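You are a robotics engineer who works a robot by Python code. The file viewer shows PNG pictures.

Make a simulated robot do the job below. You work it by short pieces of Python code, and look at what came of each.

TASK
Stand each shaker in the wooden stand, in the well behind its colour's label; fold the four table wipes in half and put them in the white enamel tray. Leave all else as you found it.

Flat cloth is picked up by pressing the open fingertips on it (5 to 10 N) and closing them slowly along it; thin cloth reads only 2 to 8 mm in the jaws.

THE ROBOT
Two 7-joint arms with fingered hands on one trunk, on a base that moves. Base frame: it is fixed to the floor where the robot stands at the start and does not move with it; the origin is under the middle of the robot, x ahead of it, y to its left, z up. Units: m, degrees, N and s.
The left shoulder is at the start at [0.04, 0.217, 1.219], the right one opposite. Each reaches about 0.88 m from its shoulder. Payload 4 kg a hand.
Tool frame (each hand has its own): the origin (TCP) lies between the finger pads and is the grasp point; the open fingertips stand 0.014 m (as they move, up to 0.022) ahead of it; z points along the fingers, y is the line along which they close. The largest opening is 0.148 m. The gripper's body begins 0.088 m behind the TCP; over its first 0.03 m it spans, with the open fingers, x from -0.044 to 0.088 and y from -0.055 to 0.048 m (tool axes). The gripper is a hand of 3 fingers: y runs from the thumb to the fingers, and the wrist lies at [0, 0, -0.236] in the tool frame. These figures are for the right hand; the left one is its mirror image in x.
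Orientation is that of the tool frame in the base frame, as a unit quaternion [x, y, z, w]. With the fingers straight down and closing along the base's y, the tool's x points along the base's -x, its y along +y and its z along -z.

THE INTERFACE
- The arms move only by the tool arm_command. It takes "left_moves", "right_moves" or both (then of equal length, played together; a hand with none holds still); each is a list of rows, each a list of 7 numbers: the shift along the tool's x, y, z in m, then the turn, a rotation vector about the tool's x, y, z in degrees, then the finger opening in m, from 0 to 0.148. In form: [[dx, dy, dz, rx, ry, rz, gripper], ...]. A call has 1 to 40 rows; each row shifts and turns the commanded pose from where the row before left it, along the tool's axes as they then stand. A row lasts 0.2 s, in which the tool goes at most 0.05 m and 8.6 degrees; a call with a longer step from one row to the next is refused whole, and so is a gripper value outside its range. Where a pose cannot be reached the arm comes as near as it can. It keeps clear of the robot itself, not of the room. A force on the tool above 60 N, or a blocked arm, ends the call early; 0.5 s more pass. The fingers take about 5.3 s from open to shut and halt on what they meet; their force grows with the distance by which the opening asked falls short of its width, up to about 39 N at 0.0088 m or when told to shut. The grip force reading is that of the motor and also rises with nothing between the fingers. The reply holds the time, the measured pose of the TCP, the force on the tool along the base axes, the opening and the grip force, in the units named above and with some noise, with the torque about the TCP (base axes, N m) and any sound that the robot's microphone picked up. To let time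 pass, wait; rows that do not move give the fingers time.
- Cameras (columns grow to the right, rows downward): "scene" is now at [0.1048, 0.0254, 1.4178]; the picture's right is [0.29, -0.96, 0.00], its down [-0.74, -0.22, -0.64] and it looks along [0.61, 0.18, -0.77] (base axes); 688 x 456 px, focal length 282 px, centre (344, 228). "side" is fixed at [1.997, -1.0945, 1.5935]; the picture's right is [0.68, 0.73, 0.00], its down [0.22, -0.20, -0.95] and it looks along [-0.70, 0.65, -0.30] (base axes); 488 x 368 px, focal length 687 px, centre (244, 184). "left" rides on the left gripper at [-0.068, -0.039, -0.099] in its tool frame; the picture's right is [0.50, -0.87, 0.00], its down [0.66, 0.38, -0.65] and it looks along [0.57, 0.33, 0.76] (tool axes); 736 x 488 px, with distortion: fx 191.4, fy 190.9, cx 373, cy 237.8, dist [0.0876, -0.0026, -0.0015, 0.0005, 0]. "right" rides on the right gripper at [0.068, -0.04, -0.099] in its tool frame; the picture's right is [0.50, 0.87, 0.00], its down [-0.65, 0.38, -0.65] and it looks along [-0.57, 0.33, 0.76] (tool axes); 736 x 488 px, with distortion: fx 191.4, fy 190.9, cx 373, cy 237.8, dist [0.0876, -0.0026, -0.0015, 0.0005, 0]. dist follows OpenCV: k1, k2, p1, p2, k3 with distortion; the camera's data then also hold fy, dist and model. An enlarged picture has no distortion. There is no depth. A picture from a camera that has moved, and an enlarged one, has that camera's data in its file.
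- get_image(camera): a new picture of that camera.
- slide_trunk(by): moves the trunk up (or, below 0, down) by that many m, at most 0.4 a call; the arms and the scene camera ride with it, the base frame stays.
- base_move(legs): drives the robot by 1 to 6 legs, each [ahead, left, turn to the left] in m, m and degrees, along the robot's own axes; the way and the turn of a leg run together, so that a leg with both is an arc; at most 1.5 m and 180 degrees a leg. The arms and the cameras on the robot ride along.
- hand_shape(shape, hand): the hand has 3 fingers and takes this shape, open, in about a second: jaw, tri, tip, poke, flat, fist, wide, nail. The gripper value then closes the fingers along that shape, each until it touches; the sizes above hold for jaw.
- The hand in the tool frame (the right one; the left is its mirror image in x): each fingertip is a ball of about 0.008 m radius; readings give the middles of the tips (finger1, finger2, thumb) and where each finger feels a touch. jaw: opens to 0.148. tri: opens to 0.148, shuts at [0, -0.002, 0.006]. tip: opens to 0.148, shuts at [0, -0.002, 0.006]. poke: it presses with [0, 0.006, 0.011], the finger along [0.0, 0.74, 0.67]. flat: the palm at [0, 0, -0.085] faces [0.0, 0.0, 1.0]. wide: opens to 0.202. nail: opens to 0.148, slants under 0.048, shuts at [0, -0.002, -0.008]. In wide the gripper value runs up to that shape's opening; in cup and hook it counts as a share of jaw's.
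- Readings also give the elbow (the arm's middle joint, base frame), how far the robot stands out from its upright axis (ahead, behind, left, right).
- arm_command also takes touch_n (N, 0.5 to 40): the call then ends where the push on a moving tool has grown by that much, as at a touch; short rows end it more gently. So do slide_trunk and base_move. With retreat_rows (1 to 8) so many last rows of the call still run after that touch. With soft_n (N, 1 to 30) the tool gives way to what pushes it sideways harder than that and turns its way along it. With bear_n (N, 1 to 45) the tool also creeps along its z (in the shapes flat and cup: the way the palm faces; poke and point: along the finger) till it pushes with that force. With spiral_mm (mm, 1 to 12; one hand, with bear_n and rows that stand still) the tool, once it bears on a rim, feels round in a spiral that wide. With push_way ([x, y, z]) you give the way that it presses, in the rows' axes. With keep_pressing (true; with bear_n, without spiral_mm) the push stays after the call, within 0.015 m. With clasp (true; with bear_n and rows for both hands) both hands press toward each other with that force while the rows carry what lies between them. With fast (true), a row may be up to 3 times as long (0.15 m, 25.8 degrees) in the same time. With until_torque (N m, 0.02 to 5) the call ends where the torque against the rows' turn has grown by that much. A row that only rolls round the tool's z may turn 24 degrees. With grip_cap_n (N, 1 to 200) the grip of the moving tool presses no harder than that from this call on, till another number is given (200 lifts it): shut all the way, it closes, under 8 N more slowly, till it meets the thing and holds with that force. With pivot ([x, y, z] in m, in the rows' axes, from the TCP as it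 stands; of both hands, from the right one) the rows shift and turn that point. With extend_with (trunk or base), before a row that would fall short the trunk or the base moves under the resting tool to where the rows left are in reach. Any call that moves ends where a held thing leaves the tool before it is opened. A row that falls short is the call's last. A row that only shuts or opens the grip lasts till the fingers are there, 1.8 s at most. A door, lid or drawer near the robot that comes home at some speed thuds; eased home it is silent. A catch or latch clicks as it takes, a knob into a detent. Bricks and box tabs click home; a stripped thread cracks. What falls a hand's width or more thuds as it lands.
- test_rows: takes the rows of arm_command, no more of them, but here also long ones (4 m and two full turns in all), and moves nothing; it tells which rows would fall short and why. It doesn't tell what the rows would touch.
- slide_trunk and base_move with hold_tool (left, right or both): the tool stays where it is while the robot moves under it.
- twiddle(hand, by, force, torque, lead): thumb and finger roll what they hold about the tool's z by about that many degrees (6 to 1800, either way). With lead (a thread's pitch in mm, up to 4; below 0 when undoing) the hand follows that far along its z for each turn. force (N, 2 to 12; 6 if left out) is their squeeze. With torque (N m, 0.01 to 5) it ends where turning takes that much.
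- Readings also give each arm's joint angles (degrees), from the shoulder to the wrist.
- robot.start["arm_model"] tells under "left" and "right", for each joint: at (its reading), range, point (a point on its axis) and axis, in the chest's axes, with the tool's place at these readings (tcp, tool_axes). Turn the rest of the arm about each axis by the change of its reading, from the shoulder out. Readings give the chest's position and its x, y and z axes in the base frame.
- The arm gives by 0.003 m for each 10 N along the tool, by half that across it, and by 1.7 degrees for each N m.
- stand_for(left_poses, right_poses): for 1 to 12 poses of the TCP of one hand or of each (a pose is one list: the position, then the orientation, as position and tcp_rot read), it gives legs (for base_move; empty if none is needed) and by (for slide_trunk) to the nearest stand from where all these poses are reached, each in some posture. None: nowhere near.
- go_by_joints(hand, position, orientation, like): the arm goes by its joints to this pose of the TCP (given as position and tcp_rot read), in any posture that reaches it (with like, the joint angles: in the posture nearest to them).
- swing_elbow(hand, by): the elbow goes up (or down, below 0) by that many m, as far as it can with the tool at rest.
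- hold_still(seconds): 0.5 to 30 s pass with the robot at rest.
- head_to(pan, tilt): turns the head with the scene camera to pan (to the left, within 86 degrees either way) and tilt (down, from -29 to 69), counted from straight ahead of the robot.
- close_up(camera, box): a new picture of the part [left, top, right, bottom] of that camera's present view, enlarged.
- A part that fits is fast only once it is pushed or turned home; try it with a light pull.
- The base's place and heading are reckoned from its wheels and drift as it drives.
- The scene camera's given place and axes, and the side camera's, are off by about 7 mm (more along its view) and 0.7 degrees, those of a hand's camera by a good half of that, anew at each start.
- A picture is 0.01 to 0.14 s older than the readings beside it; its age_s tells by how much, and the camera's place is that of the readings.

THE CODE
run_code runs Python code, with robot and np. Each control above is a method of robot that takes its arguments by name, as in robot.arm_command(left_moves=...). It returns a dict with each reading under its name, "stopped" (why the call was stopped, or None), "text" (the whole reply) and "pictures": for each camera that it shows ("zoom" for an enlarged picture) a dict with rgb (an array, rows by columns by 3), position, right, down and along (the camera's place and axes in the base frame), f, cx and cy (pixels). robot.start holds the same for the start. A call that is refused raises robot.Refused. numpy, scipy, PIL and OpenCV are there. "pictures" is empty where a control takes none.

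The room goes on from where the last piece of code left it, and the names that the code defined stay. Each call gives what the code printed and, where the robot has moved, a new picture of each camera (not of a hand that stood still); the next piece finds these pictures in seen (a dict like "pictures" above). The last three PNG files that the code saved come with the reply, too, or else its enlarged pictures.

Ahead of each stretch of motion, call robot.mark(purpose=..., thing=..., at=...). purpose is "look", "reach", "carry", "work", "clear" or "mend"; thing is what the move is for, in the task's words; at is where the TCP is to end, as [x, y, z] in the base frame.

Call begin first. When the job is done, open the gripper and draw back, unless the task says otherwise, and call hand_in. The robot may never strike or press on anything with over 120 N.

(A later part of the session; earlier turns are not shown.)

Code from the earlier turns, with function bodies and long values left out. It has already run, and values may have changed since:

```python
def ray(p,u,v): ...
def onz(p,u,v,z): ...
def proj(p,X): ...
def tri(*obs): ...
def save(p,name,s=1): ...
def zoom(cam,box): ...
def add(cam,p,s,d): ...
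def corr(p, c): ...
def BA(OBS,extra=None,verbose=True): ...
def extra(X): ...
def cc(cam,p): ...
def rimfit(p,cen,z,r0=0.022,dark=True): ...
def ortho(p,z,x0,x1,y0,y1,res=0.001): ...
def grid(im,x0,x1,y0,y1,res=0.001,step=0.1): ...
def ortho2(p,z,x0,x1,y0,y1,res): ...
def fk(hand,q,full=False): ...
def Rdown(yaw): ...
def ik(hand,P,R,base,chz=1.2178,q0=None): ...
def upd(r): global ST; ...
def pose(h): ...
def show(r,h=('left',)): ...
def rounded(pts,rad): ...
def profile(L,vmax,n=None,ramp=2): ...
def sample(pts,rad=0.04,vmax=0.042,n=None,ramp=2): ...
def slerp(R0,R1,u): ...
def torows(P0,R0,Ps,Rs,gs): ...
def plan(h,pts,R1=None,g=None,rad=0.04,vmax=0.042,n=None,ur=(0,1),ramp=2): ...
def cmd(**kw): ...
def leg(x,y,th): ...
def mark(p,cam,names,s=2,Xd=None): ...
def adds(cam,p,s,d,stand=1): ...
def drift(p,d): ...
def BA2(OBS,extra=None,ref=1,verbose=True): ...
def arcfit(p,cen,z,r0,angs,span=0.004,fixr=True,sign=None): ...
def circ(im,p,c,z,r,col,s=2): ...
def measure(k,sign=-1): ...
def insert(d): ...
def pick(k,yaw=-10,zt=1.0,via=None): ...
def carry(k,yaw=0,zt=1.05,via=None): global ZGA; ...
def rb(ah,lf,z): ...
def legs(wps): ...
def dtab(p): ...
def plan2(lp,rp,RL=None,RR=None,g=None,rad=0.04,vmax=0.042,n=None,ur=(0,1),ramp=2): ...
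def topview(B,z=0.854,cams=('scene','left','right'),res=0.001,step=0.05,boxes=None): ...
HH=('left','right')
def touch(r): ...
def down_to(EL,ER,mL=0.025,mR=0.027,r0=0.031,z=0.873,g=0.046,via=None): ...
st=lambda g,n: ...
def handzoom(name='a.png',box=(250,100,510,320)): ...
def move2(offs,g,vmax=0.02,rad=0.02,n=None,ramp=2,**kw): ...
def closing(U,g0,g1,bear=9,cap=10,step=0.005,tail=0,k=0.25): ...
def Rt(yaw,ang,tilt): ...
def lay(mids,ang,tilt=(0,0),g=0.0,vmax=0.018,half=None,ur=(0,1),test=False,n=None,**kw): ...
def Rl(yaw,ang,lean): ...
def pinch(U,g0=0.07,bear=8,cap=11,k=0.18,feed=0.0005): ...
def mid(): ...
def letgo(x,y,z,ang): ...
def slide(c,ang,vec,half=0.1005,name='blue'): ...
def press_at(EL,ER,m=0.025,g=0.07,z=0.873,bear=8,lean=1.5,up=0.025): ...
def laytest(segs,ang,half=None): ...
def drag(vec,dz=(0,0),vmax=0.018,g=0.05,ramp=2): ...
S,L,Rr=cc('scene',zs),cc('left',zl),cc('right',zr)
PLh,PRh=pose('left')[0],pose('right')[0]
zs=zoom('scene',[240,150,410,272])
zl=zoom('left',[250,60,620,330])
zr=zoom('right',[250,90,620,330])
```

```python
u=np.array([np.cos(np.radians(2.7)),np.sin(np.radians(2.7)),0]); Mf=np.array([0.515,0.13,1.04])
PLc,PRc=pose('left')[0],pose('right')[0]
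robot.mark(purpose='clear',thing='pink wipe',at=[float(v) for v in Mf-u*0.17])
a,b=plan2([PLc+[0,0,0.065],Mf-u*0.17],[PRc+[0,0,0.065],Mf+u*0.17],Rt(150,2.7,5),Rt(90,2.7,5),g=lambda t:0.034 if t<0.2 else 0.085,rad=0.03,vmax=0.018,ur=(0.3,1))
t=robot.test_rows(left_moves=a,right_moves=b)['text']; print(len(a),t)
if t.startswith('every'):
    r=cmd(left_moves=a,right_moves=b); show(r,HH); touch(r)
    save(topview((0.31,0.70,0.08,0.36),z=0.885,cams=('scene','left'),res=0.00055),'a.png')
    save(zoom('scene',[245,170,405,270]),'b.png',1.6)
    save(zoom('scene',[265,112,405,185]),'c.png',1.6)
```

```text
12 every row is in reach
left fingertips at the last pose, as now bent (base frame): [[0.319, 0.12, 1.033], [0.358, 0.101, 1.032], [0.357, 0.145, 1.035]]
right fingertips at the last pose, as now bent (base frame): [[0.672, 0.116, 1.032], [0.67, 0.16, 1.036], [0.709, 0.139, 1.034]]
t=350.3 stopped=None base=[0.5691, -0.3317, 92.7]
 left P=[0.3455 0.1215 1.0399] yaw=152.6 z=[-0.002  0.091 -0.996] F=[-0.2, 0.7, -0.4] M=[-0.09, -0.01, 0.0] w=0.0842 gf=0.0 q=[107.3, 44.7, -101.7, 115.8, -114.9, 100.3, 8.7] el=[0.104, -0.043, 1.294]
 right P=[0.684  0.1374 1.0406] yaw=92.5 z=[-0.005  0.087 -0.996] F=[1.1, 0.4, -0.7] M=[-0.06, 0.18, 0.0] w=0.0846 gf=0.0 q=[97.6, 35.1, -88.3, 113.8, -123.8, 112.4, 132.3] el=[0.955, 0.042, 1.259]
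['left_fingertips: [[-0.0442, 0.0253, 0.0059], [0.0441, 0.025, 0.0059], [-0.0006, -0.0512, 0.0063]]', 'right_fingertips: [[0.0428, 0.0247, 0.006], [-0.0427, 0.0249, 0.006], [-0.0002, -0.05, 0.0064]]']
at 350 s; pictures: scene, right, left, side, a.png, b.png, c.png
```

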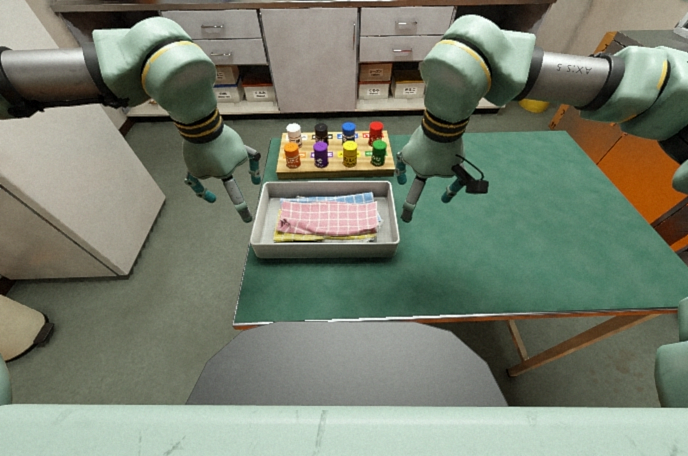

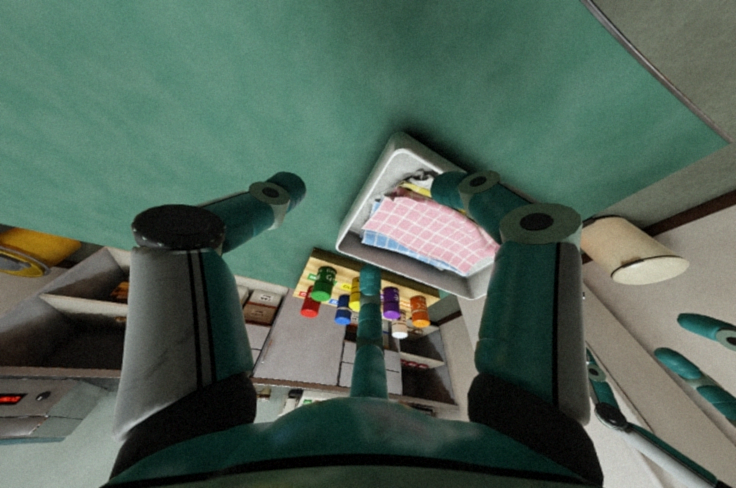

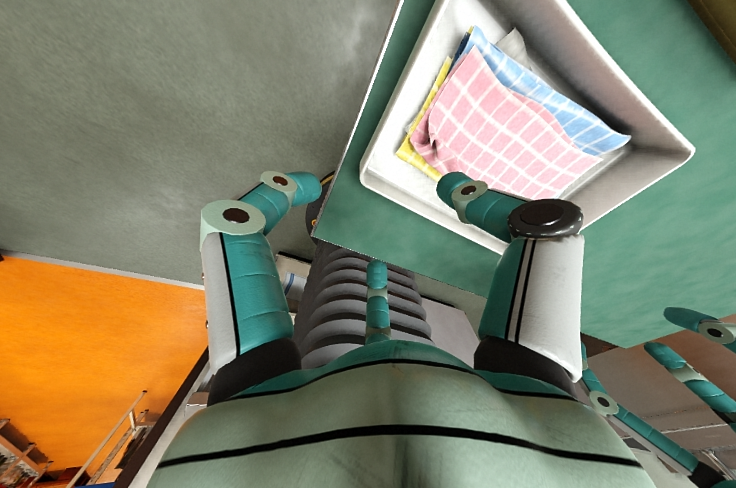

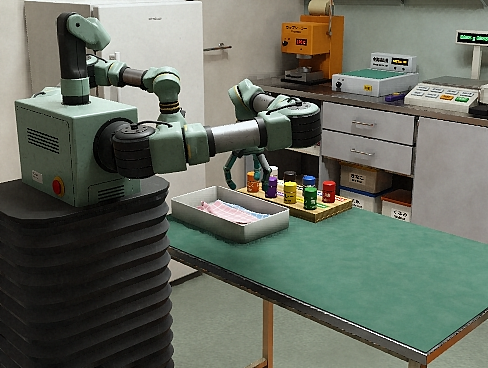

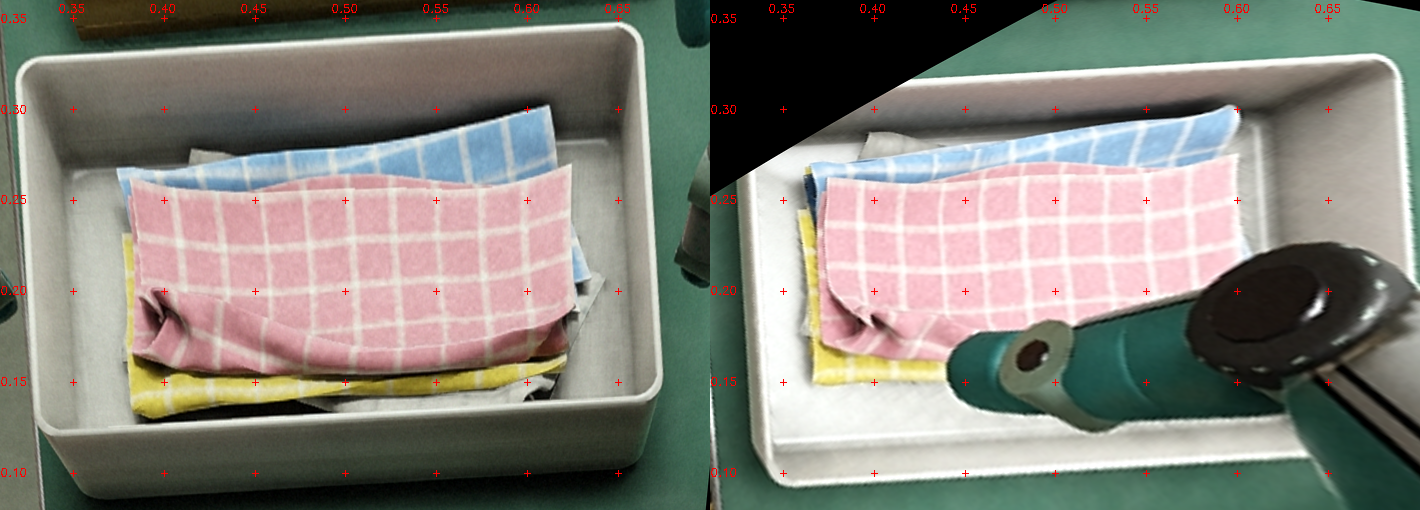

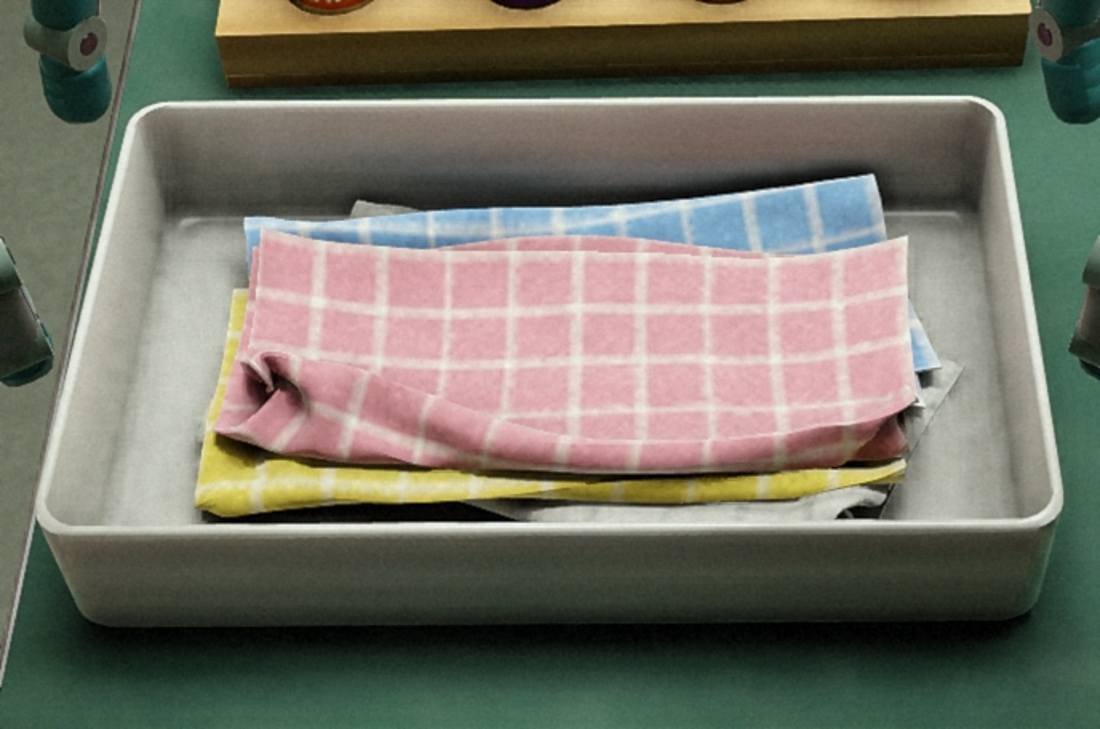

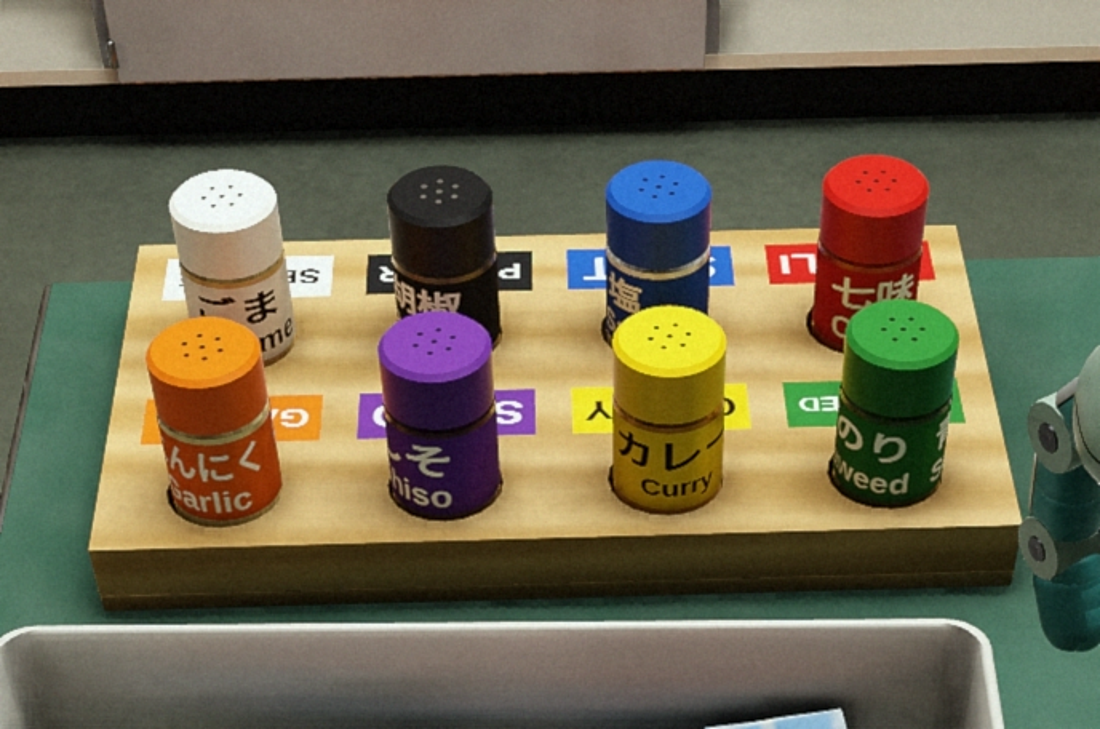

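```python
save(zoom('right',[335,150,465,275]),'a.png',1.5)
save(zoom('side',[165,170,300,255]),'b.png',2)
save(zoom('left',[380,10,640,200]),'c.png',1.5)
```

```text
at 350 s; pictures: a.png, b.png, c.png
```

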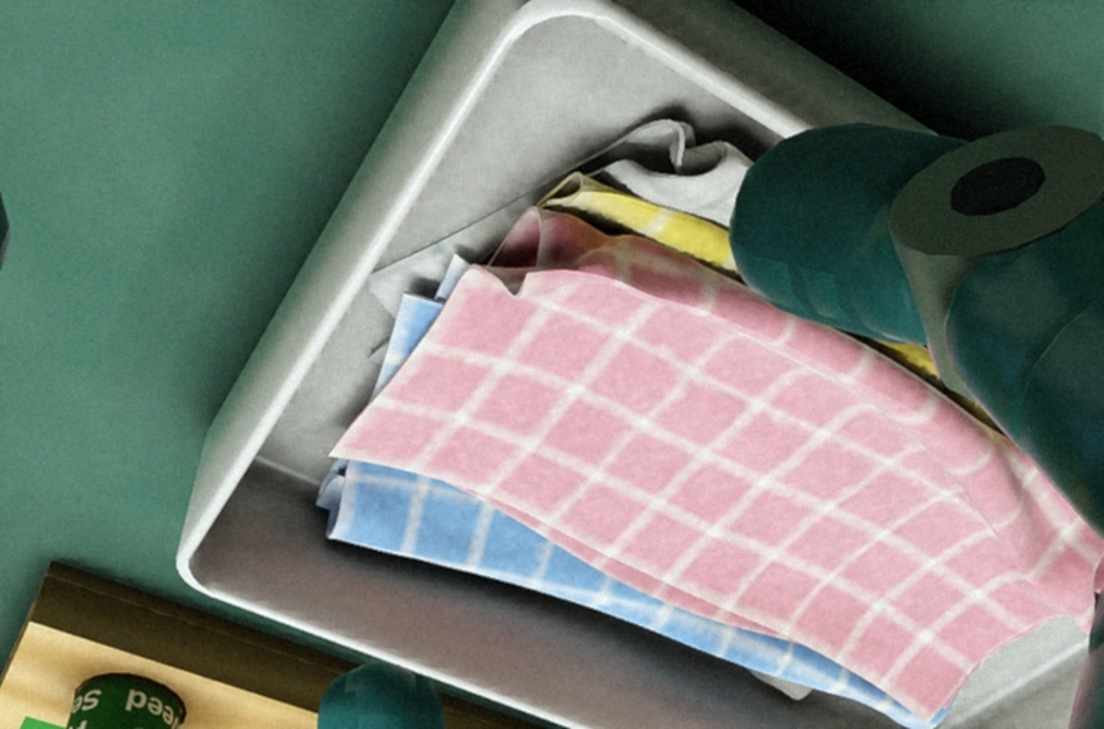

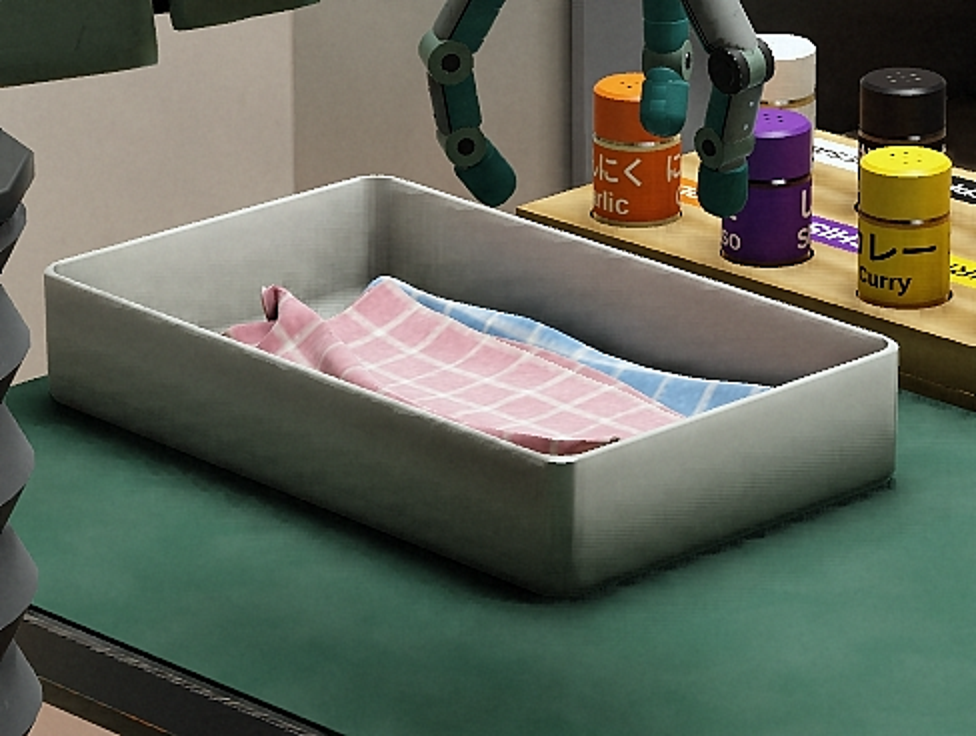

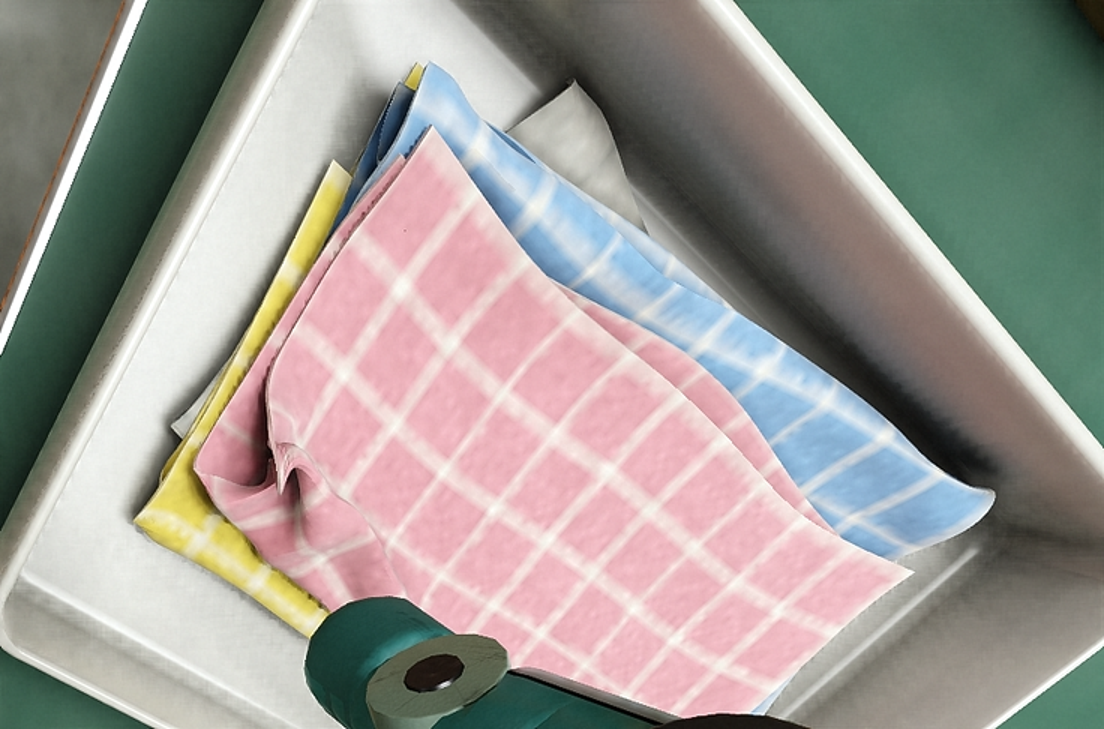

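```python
S=cc('scene',zoom('scene',[245,170,405,270])); L=cc('left',zoom('left',[380,10,640,200]))
print('pucker tip',tri((S,262/1.6,354/1.6),(L,285/1.5,447/1.5)))
print('fold corner L',tri((S,214/1.6,430/1.6),(L,196/1.5,470/1.5)))
print('upper hem L',tri((S,262/1.6,229/1.6),(L,431/1.5,126/1.5)),'lower hem L',tri((S,253/1.6,246/1.6),(L,402/1.5,155/1.5)))
print('upper hem R',tri((S,907/1.6,236/1.6),(L,914/1.5,572/1.5)))
```

```text
pucker tip (array([0.3926, 0.1924, 0.8919]), [0.0039, 0.0039])
fold corner L (array([0.3776, 0.1722, 0.8753]), [0.0022, 0.0022])
upper hem L (array([0.3777, 0.2669, 0.8772]), [0.0022, 0.0022]) lower hem L (array([0.3757, 0.259 , 0.8764]), [0.002, 0.002])
upper hem R (array([0.6248, 0.2856, 0.8658]), [0.0024, 0.0024])
at 350 s; pictures: 586_zoom.png, 587_zoom.png
```

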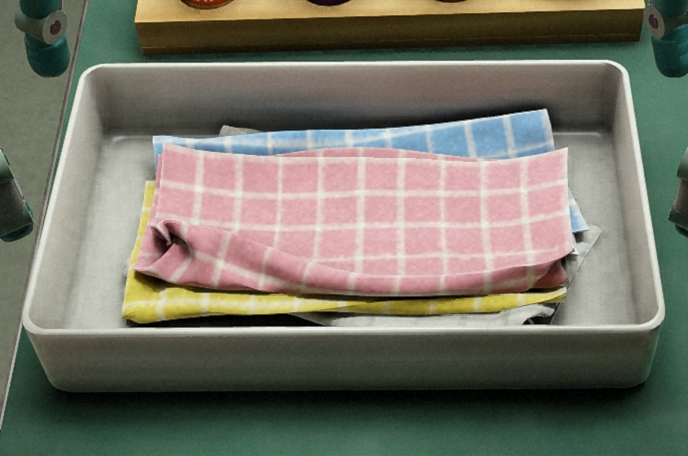

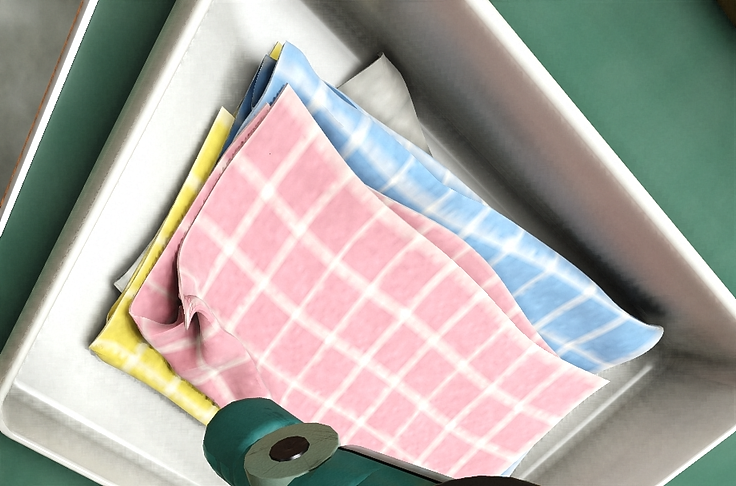

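Request:
hand_in()

```text
Handed in.
```

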